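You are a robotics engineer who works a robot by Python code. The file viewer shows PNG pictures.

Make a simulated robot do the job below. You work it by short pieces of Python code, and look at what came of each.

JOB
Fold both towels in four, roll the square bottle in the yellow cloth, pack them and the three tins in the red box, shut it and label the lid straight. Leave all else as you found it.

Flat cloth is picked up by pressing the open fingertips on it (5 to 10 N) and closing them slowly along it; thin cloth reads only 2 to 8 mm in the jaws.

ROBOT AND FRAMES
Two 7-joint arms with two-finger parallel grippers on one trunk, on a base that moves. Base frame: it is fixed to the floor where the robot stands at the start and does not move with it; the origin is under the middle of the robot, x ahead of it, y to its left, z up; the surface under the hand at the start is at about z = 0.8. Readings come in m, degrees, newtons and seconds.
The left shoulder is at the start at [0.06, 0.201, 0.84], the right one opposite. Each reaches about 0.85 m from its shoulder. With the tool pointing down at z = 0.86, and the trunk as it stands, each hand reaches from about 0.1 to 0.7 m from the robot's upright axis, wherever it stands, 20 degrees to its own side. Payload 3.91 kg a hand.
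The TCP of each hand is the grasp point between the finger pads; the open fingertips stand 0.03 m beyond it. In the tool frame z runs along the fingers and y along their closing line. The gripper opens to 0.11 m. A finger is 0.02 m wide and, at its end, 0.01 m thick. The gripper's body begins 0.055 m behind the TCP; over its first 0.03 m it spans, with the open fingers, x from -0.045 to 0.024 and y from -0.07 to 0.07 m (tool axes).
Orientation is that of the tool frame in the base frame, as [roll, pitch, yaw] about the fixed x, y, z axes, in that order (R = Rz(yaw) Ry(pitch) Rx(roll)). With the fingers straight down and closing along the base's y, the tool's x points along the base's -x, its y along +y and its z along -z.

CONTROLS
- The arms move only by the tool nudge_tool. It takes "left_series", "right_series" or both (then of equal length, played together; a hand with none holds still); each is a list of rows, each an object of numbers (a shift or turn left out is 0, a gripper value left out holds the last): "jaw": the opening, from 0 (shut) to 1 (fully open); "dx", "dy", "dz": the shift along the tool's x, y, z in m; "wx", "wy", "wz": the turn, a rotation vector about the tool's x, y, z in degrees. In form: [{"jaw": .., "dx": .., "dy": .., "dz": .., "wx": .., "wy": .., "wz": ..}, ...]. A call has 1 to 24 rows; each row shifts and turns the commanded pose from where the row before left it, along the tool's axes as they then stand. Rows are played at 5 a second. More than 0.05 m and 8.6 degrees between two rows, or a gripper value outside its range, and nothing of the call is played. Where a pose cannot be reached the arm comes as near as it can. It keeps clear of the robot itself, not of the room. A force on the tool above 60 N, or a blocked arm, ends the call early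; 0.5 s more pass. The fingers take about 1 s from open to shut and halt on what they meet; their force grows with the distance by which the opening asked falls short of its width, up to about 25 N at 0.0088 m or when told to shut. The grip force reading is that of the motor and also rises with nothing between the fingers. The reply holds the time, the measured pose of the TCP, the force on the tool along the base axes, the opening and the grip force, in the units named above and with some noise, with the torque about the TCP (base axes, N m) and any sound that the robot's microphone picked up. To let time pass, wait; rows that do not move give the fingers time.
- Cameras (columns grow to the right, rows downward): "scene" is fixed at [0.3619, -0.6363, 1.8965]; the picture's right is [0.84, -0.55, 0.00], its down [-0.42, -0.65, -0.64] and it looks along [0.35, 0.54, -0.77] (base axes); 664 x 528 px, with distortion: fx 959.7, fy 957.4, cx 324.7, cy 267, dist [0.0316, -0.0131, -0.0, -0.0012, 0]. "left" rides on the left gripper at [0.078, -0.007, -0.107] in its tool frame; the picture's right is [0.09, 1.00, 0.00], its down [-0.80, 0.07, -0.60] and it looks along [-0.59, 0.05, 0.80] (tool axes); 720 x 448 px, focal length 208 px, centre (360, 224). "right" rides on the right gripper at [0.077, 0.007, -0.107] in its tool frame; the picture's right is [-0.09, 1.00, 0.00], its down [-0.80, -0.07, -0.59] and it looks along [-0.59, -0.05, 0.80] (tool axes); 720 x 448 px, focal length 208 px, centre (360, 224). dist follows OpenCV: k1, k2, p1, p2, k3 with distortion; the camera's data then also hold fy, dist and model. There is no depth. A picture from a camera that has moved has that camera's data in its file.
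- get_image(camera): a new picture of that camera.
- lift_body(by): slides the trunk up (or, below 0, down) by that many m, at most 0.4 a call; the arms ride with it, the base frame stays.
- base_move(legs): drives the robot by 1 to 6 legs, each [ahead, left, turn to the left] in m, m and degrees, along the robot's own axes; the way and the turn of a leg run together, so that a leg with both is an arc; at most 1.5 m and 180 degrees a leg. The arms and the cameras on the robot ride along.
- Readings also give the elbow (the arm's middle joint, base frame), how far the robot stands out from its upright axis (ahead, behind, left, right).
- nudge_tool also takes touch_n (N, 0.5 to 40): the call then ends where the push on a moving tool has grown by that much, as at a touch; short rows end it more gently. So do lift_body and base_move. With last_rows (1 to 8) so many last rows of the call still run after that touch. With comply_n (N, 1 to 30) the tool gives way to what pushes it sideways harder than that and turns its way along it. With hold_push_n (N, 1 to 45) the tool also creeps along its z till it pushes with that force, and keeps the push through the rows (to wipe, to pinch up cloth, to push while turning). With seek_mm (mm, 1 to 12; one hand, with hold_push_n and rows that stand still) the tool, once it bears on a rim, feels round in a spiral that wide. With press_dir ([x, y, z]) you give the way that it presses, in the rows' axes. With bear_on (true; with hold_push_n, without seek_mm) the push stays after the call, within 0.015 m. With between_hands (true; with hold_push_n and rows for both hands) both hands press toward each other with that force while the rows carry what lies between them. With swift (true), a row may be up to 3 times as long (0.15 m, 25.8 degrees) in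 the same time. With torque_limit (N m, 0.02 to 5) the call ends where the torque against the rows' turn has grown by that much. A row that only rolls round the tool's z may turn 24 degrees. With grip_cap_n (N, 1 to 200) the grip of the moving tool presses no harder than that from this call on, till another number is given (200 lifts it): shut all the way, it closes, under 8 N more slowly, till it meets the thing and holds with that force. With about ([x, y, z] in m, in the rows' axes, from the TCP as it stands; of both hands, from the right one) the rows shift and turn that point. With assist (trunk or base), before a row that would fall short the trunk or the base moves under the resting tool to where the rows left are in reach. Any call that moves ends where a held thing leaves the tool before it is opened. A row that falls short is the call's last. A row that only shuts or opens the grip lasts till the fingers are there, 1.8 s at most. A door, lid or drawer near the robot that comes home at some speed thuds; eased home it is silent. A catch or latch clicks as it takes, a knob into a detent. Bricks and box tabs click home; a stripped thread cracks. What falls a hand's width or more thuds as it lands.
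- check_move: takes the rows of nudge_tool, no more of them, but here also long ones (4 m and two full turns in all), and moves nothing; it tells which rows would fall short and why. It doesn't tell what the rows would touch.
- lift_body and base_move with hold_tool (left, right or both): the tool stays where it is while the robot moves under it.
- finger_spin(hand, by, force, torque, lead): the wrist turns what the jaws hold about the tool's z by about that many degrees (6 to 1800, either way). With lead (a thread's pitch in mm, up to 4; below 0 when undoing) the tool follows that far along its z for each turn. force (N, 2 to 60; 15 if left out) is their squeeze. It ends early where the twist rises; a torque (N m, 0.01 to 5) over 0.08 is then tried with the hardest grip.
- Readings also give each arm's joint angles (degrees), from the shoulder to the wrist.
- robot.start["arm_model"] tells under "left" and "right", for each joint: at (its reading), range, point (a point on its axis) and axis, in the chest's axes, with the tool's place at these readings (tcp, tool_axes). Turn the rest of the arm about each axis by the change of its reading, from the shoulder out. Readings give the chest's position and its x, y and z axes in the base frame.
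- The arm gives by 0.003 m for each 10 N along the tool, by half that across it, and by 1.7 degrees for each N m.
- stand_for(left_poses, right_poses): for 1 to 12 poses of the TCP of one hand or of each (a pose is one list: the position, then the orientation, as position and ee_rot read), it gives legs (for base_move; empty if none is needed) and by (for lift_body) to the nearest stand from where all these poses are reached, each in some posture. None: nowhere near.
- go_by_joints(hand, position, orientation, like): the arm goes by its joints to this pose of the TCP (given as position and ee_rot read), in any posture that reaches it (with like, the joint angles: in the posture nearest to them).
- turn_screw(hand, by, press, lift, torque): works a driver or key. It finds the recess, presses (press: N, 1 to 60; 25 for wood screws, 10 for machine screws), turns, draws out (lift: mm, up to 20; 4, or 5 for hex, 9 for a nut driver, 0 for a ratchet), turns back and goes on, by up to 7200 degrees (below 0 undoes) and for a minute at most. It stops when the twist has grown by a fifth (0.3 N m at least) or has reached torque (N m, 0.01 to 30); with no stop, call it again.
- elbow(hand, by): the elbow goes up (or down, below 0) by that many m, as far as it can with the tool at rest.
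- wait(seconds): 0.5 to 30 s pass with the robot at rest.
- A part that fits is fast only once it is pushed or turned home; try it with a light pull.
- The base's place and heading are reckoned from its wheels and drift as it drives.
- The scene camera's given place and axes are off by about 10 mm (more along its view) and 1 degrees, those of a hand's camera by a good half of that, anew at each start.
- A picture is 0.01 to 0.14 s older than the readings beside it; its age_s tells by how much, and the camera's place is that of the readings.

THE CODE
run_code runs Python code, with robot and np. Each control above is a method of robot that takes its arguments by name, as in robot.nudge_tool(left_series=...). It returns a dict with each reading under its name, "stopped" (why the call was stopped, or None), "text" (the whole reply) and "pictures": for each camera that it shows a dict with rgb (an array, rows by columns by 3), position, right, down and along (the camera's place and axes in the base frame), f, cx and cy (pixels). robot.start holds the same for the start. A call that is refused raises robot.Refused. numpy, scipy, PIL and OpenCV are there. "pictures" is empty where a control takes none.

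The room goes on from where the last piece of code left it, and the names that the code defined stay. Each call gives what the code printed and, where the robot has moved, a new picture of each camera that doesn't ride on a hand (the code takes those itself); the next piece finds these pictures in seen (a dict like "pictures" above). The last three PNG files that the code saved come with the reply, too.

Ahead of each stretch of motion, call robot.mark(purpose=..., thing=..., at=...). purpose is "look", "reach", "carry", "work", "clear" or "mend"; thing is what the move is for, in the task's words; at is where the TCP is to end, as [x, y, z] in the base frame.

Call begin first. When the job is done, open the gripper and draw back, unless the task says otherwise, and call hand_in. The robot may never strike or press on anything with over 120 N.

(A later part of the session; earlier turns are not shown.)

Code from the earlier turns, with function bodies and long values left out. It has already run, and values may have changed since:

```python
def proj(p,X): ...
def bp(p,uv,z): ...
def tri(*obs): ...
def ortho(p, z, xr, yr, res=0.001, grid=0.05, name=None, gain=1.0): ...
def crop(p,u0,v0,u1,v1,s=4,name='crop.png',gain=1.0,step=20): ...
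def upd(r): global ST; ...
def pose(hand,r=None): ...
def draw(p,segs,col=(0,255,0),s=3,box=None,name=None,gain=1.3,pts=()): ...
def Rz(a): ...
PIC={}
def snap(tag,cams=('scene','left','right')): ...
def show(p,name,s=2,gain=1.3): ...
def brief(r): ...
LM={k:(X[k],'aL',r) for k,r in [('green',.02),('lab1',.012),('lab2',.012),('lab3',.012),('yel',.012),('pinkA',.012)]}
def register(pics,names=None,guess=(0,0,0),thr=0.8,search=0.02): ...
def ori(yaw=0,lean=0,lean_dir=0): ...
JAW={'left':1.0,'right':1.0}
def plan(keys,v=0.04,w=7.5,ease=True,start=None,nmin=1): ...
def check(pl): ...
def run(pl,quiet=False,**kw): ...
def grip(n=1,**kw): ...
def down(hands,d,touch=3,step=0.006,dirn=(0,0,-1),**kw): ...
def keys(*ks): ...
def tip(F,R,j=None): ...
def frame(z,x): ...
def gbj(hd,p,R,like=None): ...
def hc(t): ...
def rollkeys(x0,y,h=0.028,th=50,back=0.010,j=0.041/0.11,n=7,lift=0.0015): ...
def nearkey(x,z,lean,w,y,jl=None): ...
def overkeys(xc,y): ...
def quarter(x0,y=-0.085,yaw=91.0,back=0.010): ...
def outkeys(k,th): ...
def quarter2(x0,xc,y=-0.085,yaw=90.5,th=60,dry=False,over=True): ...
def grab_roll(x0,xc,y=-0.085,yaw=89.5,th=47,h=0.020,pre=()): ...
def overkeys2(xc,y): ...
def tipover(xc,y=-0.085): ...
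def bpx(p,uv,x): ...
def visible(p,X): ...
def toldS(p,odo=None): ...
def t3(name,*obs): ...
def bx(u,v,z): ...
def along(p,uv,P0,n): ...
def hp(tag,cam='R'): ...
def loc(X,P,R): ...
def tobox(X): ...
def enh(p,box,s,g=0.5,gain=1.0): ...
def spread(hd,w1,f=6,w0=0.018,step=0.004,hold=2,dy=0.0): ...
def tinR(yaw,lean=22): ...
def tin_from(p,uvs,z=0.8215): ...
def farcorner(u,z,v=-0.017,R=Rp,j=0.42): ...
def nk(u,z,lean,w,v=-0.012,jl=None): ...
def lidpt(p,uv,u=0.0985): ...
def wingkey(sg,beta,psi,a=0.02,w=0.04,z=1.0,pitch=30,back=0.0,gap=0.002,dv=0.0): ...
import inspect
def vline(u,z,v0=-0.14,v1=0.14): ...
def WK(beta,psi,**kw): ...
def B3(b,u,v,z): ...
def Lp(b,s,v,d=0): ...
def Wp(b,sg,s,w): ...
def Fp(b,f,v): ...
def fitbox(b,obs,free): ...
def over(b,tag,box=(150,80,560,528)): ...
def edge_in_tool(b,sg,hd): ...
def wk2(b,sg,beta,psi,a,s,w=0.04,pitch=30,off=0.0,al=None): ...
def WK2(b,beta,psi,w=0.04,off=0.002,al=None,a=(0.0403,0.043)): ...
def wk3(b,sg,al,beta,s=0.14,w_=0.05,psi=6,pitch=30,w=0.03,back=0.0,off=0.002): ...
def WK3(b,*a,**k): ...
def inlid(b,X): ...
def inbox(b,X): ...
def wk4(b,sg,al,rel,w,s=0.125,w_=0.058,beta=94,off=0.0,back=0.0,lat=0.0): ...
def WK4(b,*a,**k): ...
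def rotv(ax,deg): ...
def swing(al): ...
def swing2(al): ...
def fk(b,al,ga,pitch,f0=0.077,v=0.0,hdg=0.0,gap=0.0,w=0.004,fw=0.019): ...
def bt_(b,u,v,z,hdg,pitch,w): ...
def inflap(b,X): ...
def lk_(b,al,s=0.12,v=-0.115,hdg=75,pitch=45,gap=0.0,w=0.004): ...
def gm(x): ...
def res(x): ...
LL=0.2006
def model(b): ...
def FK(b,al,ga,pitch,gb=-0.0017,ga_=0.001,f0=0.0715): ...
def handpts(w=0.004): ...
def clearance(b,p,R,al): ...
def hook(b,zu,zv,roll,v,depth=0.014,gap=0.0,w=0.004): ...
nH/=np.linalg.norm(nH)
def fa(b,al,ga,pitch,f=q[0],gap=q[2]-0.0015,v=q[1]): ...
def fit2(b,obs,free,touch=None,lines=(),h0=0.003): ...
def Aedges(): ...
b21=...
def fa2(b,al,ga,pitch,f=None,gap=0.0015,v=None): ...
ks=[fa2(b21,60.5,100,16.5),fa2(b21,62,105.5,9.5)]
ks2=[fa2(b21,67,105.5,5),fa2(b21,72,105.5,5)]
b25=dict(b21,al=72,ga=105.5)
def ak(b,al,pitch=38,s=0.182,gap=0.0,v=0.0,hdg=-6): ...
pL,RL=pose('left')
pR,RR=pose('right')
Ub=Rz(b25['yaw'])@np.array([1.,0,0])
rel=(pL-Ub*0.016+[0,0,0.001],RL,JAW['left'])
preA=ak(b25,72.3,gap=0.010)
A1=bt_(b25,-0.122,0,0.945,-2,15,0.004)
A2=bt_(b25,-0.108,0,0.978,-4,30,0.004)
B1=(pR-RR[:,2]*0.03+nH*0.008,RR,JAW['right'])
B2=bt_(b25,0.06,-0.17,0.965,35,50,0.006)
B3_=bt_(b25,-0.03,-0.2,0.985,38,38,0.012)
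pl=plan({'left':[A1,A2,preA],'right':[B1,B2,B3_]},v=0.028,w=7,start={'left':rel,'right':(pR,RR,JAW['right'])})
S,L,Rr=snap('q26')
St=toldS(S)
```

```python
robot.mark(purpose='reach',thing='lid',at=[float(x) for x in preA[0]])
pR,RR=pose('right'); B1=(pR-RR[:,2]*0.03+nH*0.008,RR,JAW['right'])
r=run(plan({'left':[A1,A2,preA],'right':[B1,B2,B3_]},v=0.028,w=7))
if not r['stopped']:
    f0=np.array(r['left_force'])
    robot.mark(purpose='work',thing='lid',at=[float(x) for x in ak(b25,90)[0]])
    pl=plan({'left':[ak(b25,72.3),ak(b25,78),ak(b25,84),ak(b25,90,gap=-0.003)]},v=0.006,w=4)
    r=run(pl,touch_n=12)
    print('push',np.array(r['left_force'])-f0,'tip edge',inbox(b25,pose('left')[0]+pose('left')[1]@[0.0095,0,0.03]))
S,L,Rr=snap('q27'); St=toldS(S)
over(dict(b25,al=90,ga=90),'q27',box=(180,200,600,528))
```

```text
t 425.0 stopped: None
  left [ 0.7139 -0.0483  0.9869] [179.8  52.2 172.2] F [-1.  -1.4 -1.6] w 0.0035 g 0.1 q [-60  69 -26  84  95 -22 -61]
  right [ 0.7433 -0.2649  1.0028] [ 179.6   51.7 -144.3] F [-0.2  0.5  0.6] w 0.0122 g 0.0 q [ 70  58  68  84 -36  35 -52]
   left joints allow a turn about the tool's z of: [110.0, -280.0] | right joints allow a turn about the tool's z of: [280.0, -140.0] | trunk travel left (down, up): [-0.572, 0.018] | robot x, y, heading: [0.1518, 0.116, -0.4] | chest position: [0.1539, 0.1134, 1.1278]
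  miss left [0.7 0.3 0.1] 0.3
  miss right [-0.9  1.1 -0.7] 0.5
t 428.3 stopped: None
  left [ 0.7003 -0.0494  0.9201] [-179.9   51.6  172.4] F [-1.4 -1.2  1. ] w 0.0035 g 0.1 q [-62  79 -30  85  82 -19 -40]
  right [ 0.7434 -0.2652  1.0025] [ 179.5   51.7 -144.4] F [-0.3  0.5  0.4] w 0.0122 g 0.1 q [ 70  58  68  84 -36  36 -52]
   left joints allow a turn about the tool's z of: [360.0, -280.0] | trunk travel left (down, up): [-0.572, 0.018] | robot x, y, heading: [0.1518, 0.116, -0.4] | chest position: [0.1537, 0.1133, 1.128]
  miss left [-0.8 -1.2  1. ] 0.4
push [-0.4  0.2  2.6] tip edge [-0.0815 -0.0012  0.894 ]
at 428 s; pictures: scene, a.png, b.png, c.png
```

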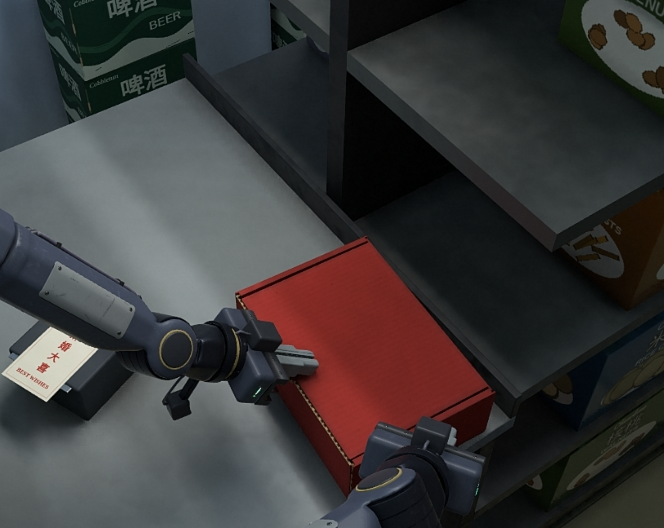

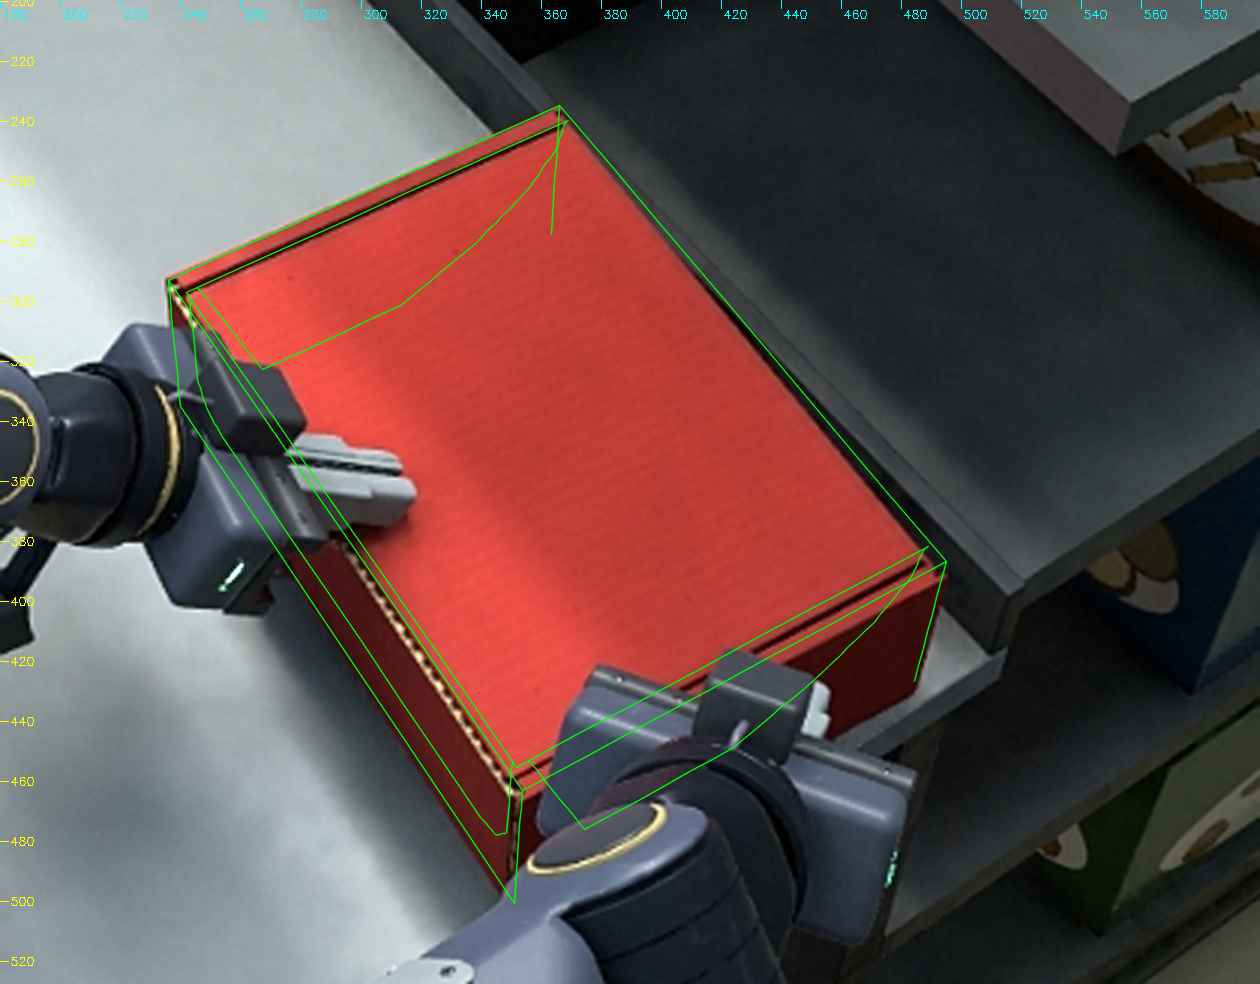

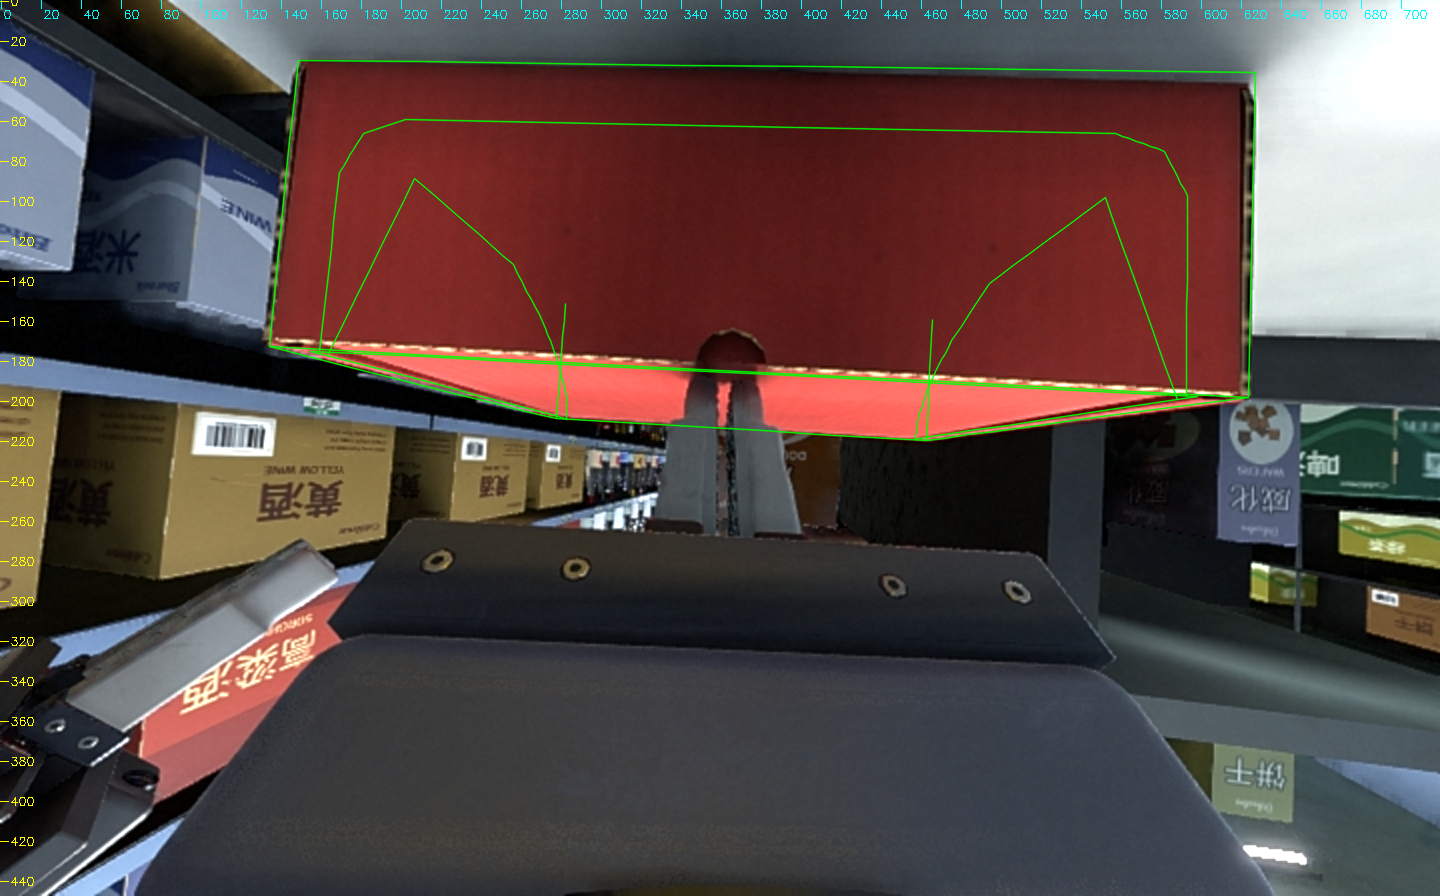

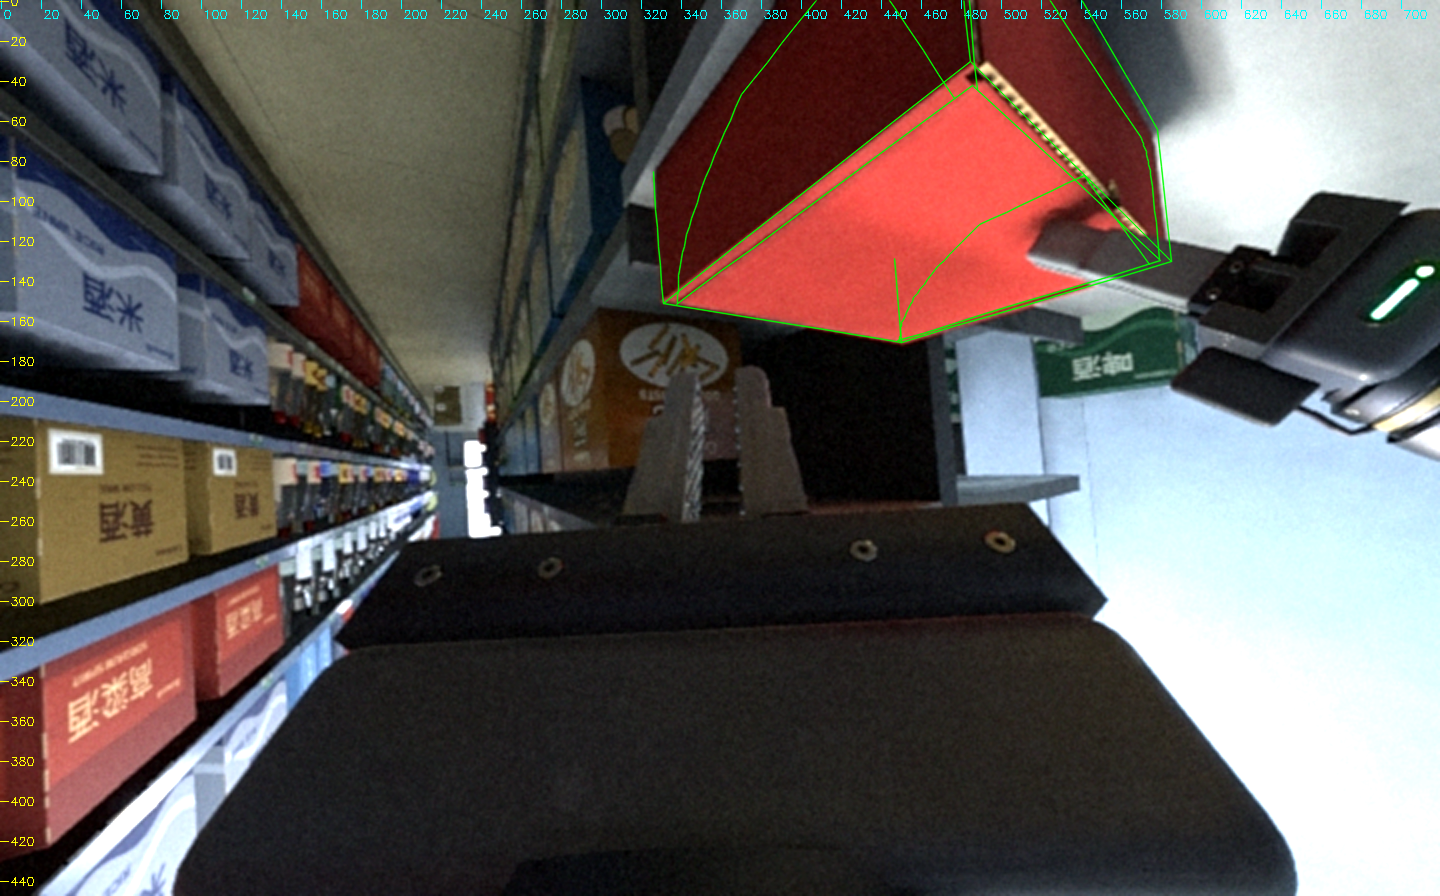

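```python
print([l for l in r['text'].split('\n') if 'sound' in l.lower() or 'click' in l.lower() or 'thud' in l.lower()])
r=down(['left'],0.003,touch=6,step=0.0015)
print('push',np.array(r['left_force'])-f0,'tip edge',inbox(b25,pose('left')[0]+pose('left')[1]@[0.0095,0,0.03]))
print([k for k in r.keys() if 'sound' in k.lower()], r['text'][-400:])
S,L,Rr=snap('q28'); St=toldS(S)
crop(L,120,150,420,230,s=5,name='a.png',gain=1.2); crop(Rr,440,10,600,150,s=6,name='b.png',gain=1.2,step=10)
crop(St,0,280,160,430,s=7,name='c.png',gain=1.0)
```

```text
[]
t 429.2 stopped: None
  left [ 0.6998 -0.0492  0.9161] [-180.    51.6  172.4] F [-1.5 -1.3  0.8] w 0.0035 g 0.1 q [-62  79 -30  85  81 -19 -39]
  right [ 0.7434 -0.2651  1.0024] [ 179.4   51.7 -144.4] F [-0.1  0.6  0.4] w 0.0122 g 0.1 q [ 70  58  68  84 -36  36 -52]
   left joints allow a turn about the tool's z of: [360.0, -280.0] | trunk travel left (down, up): [-0.572, 0.018] | robot x, y, heading: [0.1518, 0.116, -0.4] | chest position: [0.1536, 0.1133, 1.1279]
  miss left [-0.5  0.2 -1. ] 0.1
push [-0.5  0.1  2.4] tip edge [-0.082 -0.001  0.89 ]
[] angles: [69.6, 58.5, 68.1, 83.7, -35.9, 35.5, -52.0]
right_elbow: [0.311, -0.4, 1.202]
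left joints allow a turn about the tool's z of: [360.0, -280.0]
trunk travel left (down, up): [-0.572, 0.018]
robot x, y, heading: [0.1518, 0.116, -0.4]
stands out: [0.63, 0.29, 0.29, 0.58]
chest position: [0.1536, 0.1133, 1.1279]
chest axes: [[1.0, -0.0027, -0.0017], [0.0027, 1.0, 0.002], [0.0017, -0.002, 1.0]]
at 429 s; pictures: scene, a.png, b.png, c.png
```

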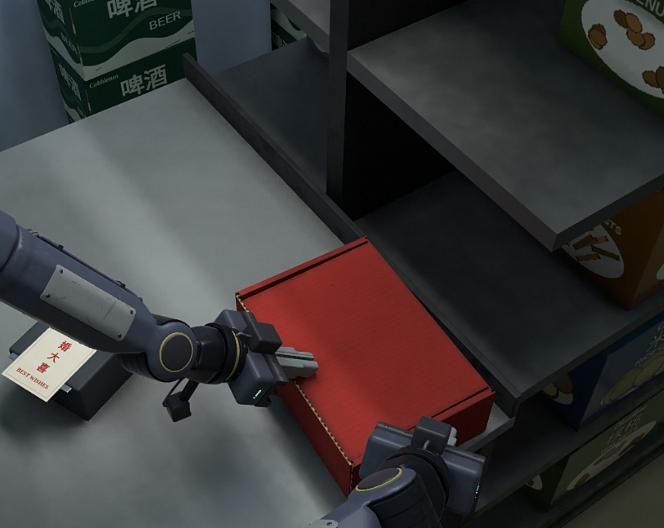

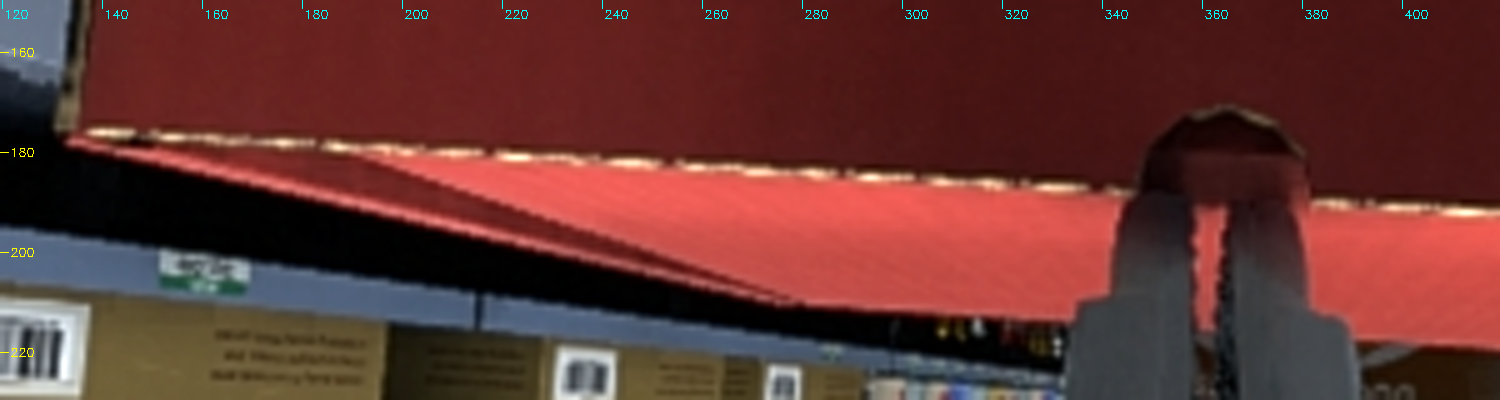

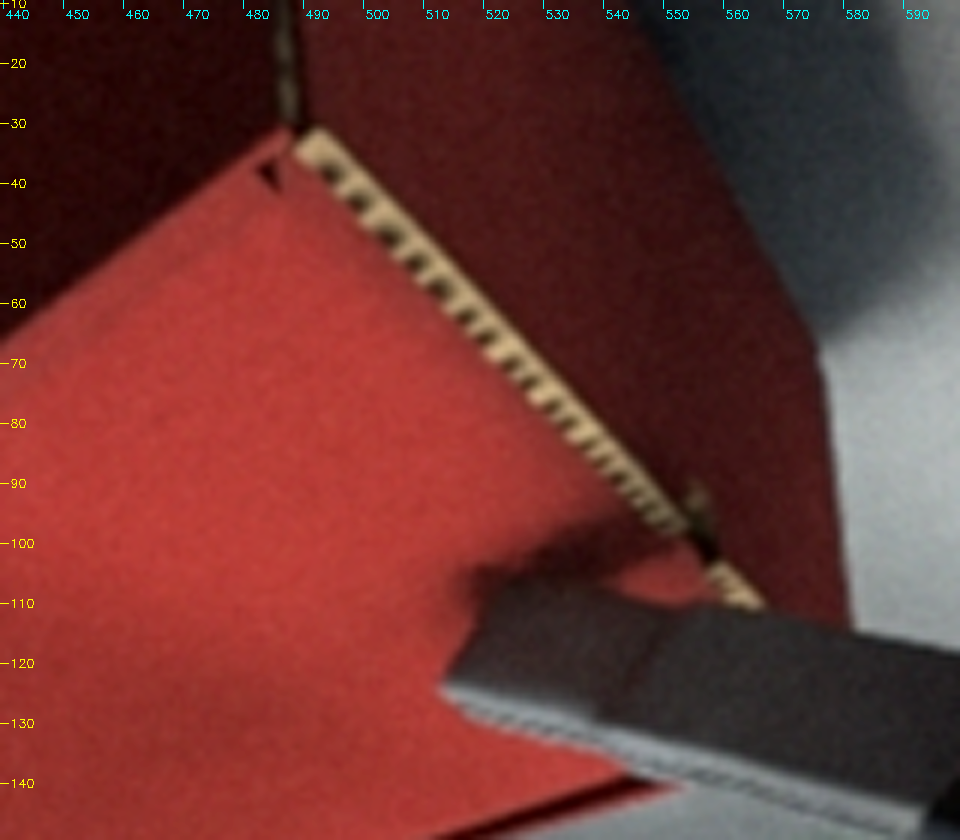

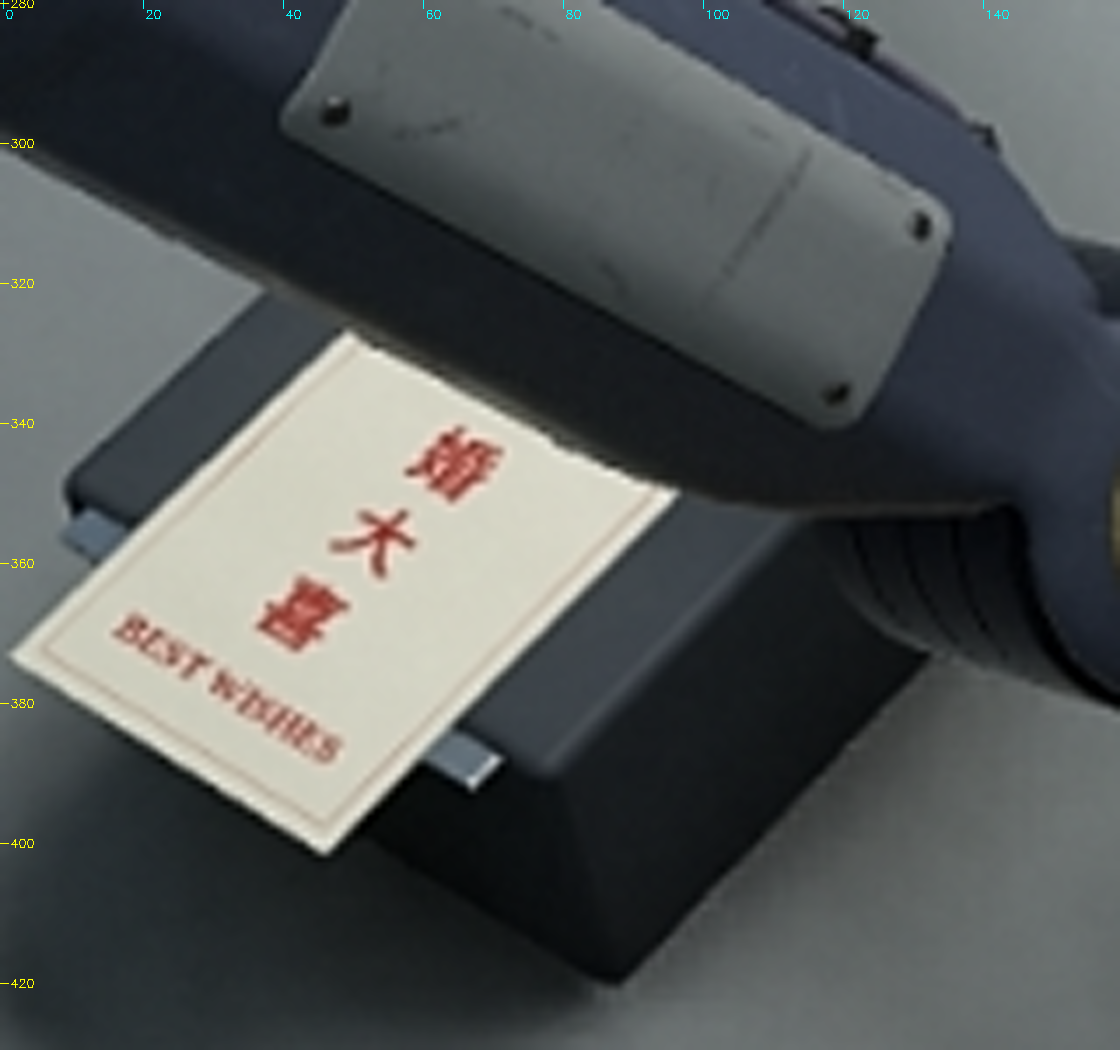

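```python
S2=toldS(PIC['q2S']); crop(S2,0,285,150,430,s=8,name='a.png',gain=1.0,step=10)
# pictures in which a hand camera sees the label
for k,p in PIC.items():
    if k[-1] in 'LR' and 'rgb' in p:
        uv=proj(p,np.array([0.42,0.125,0.873])).ravel()
        if not np.isnan(uv).any() and 10<uv[0]<710 and 10<uv[1]<255: print(k,uv.round(),round(np.linalg.norm(p['position']-[0.42,0.125,0.873]),2),end=' | ')
print(); print({k:np.round(v,4) for k,v in LM.items() if 'lab' in k} if isinstance(LM,dict) else type(LM))
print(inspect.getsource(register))
```

```text
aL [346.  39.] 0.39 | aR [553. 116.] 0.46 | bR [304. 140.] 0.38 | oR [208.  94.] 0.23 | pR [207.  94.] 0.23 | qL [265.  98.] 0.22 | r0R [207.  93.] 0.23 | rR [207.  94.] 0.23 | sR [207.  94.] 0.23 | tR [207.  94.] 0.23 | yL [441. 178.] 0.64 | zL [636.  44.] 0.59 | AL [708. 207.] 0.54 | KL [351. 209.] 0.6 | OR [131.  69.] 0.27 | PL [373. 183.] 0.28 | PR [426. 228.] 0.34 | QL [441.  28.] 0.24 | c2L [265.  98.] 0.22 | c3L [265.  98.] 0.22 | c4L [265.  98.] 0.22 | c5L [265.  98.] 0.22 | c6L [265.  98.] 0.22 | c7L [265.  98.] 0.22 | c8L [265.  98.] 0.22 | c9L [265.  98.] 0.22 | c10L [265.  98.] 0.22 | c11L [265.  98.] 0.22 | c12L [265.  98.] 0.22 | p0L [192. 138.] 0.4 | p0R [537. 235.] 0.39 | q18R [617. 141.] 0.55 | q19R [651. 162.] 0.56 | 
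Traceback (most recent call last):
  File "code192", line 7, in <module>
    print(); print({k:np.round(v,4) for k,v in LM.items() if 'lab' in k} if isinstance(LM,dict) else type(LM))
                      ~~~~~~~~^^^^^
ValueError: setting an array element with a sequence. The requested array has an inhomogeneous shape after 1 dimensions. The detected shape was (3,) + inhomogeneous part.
at 429 s; pictures: a.png
```

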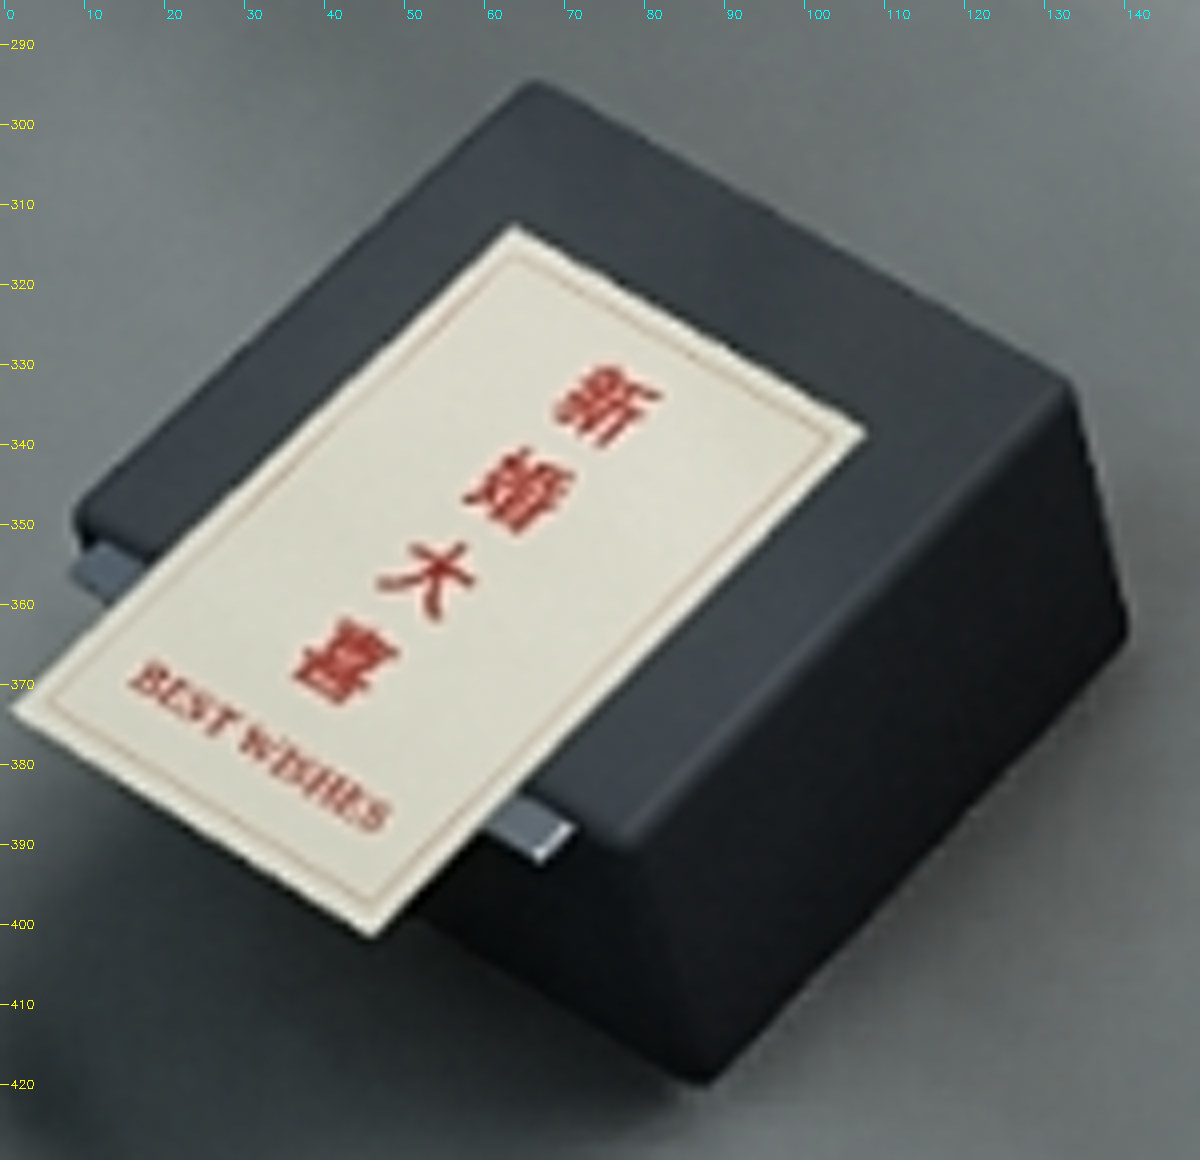

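```python
print({k:(v[0].round(4) if hasattr(v[0],'round') and np.size(v[0])==3 else [getattr(q,'shape',q) for q in v]) for k,v in LM.items() if 'lab' in k})
crop(PIC['c5L'],190,40,400,200,s=5,name='a.png',gain=1.2); crop(PIC['sR'],120,30,330,190,s=5,name='b.png',gain=1.2); crop(PIC['q18R'],490,80,650,190,s=7,name='c.png',gain=1.0,step=10)
for k in('c5L','sR','q18R','PL'): print(k,PIC[k]['position'].round(3),PIC[k]['along'].round(2))
```

```text
{'lab1': array([0.5012, 0.2075, 0.8737]), 'lab2': array([0.5332, 0.1377, 0.8736]), 'lab3': array([0.43  , 0.0899, 0.8718]), 'labc': array([0.4656, 0.1487, 0.8727])}
c5L [0.497 0.151 1.077] [ 0.06 -0.59 -0.8 ]
sR [0.289 0.16  1.061] [ 0.55  0.57 -0.61]
q18R [ 0.741 -0.3    1.026] [ 0.27  0.95 -0.14]
PL [0.392 0.263 1.115] [ 0.05 -0.66 -0.75]
at 429 s; pictures: a.png, b.png, c.png
```

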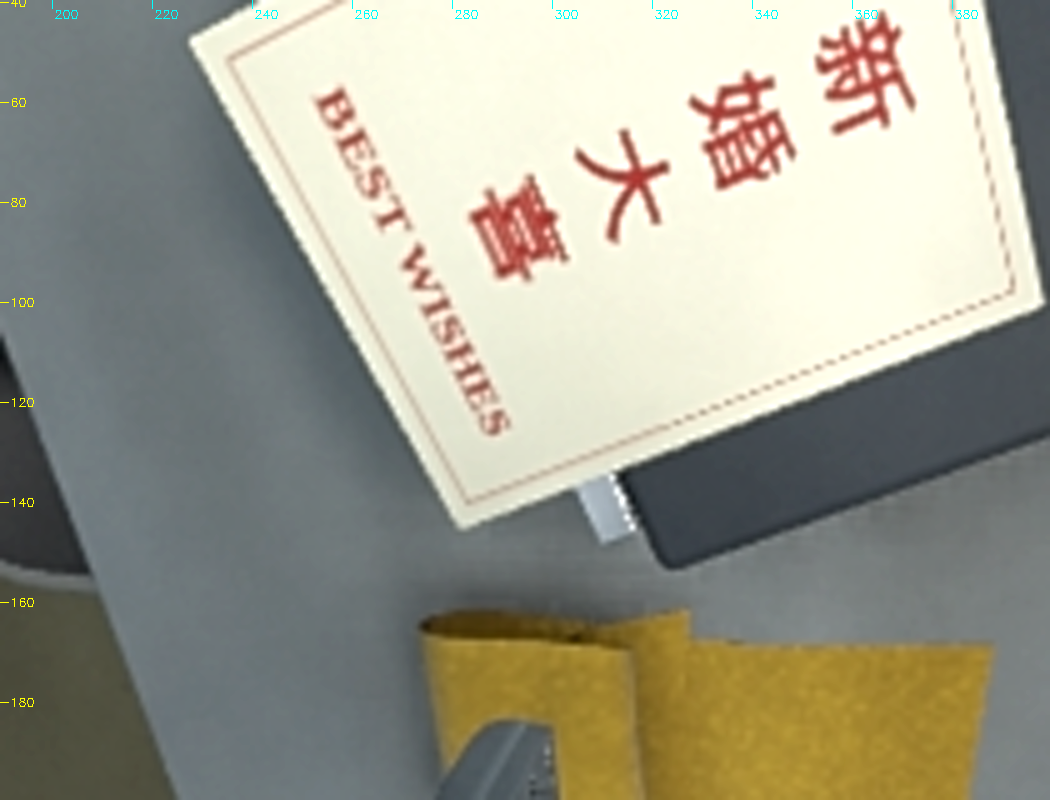

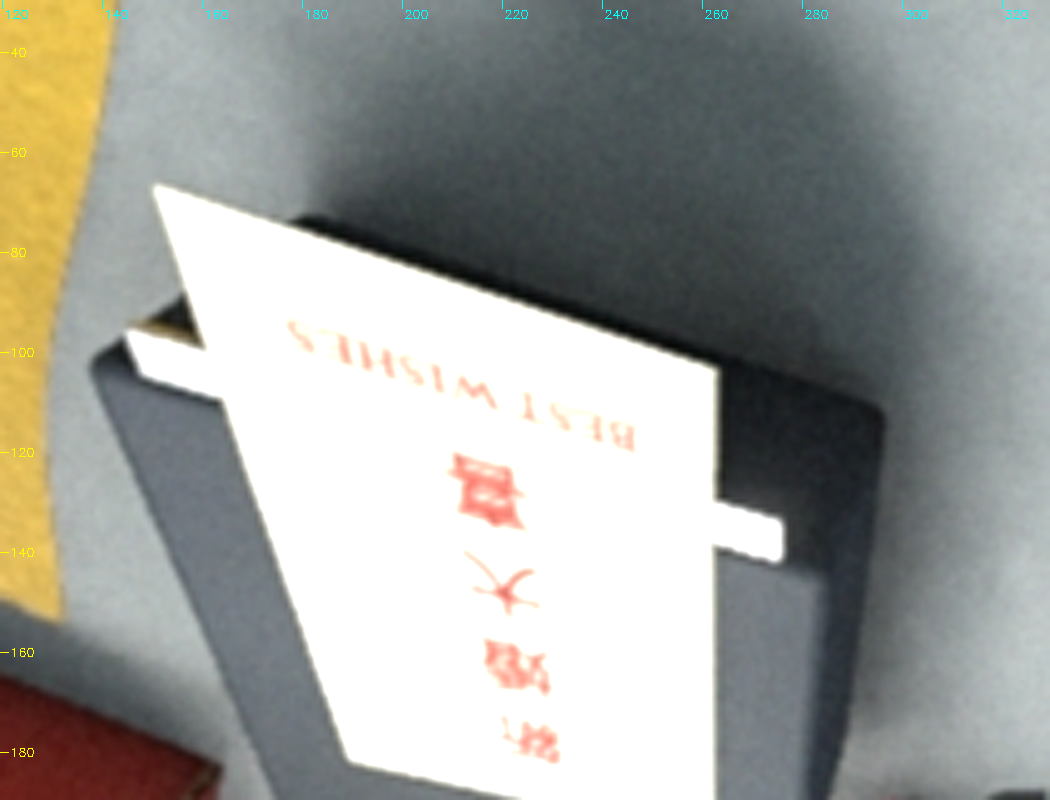

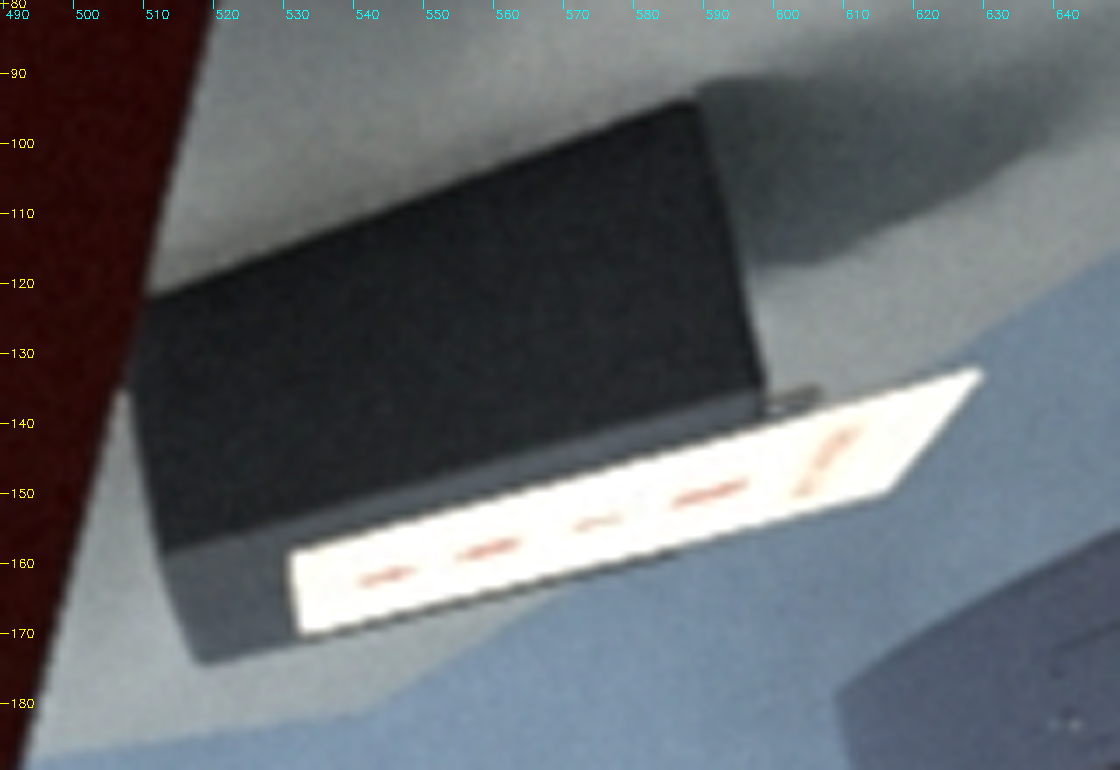

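```python
S,L,Rr=snap('r0')
import inspect
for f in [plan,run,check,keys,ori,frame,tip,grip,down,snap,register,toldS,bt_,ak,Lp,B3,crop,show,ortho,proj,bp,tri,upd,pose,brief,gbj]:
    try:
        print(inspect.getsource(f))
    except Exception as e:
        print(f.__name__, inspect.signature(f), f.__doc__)
show(S,'a.png') if False else None
from PIL import Image
Image.fromarray(S['rgb']).resize((1328,1056),Image.LANCZOS).save('a.png')
```

```text
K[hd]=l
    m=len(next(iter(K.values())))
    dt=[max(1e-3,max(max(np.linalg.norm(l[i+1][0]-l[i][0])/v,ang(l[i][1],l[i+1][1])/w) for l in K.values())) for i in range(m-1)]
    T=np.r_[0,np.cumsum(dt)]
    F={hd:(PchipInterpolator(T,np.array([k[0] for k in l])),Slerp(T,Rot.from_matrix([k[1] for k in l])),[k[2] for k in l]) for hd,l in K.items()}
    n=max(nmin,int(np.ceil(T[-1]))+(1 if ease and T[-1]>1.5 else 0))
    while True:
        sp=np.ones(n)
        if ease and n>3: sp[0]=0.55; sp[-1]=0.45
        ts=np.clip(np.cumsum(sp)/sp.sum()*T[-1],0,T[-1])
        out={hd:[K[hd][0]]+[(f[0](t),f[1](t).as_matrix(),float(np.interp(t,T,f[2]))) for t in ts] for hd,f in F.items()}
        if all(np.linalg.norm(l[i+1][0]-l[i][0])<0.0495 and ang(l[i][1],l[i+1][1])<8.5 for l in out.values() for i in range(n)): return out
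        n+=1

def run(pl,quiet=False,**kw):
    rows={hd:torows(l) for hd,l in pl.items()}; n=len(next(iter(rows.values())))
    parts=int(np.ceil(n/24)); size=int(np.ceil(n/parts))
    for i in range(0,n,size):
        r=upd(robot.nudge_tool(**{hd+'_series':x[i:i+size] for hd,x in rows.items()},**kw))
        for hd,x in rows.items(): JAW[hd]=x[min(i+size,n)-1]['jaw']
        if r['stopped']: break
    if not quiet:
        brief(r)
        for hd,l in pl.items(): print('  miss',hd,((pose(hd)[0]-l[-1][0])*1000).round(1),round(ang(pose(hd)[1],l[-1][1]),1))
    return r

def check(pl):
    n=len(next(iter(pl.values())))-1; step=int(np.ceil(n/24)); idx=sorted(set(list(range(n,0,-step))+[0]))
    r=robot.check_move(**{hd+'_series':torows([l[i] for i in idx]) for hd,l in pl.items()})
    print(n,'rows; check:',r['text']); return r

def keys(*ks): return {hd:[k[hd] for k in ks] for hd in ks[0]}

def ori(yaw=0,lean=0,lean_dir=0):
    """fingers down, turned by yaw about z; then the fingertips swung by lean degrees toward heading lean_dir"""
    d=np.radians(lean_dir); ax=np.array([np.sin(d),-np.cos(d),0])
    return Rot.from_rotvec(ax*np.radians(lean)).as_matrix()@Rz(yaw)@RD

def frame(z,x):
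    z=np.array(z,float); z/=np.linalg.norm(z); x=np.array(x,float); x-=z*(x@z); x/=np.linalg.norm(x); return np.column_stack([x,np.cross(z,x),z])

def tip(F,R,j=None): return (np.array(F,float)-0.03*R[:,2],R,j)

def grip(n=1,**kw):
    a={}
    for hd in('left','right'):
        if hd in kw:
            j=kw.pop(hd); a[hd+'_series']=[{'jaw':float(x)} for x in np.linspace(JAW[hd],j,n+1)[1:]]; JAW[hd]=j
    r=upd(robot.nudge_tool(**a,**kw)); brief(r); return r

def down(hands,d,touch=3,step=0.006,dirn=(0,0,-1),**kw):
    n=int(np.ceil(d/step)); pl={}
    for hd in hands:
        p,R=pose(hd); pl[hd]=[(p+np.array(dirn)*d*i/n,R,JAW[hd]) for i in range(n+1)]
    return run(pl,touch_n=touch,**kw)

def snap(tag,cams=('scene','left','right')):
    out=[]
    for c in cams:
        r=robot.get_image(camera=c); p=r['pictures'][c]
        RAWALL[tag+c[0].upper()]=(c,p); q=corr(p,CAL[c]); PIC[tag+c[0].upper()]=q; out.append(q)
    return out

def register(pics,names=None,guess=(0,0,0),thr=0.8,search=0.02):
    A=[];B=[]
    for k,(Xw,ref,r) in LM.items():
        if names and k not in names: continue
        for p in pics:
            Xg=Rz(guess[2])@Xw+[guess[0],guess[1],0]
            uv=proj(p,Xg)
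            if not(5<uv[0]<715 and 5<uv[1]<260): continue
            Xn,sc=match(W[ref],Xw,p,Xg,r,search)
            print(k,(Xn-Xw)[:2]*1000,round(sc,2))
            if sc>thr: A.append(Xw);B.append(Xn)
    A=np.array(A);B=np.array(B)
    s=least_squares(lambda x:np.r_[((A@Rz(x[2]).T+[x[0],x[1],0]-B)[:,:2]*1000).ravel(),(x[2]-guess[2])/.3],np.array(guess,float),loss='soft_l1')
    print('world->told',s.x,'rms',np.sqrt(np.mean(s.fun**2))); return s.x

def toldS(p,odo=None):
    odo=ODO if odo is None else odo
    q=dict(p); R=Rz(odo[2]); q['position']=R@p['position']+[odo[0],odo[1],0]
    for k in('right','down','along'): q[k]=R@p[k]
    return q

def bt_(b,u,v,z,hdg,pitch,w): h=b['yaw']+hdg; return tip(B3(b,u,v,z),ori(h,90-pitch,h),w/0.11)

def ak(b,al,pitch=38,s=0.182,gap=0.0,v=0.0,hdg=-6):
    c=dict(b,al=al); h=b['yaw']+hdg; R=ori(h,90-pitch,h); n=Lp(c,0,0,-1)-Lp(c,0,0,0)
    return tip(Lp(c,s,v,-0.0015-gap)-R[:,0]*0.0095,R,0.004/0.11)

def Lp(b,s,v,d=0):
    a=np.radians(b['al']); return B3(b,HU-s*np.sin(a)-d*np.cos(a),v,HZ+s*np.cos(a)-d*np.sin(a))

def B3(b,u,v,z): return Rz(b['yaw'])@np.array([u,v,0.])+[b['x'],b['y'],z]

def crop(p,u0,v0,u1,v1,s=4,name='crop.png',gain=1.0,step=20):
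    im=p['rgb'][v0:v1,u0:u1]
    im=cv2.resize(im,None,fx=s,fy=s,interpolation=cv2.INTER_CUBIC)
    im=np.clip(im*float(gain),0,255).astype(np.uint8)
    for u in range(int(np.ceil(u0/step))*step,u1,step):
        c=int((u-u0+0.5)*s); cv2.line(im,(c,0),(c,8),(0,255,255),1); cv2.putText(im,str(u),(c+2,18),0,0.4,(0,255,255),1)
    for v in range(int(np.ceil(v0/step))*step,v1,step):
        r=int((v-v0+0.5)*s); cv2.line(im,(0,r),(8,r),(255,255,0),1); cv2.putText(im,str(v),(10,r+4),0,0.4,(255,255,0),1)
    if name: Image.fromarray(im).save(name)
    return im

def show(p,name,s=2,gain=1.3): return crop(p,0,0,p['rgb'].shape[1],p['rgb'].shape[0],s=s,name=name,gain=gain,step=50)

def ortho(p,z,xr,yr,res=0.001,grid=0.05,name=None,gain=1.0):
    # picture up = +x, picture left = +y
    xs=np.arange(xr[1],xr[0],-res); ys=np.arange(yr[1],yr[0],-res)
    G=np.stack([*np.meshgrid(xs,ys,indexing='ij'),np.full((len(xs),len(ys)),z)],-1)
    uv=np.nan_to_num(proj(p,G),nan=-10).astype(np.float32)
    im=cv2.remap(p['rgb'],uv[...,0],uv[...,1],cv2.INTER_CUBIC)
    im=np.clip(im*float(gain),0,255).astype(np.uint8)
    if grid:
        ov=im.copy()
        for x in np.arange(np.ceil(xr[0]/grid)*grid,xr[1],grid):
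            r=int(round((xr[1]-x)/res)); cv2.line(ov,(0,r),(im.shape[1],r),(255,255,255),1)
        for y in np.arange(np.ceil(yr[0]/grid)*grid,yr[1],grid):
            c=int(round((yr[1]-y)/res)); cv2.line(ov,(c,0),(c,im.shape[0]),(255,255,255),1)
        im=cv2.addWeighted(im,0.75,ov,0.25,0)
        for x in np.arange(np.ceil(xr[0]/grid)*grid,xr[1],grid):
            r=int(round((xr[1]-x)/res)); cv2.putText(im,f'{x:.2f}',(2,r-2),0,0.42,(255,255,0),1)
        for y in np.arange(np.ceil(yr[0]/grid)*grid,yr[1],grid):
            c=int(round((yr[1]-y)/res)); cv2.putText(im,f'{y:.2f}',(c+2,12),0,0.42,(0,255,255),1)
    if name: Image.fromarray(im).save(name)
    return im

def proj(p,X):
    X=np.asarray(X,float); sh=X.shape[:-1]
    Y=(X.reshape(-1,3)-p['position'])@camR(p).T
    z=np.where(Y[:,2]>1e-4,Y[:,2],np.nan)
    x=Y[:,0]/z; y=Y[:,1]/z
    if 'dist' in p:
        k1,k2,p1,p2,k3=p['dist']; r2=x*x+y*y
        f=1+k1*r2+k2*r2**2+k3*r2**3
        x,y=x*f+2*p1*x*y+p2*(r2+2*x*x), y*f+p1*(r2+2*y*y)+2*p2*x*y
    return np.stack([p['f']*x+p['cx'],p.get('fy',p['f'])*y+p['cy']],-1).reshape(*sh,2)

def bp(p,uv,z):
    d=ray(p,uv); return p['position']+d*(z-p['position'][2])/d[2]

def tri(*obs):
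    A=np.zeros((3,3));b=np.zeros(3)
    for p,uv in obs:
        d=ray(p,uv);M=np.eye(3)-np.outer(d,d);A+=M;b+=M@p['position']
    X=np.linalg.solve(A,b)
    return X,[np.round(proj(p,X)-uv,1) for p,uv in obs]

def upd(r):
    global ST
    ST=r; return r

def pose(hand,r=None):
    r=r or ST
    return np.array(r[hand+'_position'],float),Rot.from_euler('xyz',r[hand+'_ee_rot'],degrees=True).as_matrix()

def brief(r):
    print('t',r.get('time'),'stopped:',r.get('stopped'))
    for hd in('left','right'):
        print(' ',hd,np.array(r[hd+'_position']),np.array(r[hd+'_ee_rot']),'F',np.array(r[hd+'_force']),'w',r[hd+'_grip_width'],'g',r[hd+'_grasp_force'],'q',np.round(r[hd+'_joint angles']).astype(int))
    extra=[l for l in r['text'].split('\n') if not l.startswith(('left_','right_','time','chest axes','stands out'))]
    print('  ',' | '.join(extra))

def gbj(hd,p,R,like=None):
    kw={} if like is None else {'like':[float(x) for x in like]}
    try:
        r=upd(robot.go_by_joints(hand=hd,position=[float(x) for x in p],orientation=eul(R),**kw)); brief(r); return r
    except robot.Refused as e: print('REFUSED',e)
at 429 s; pictures: a.png
```

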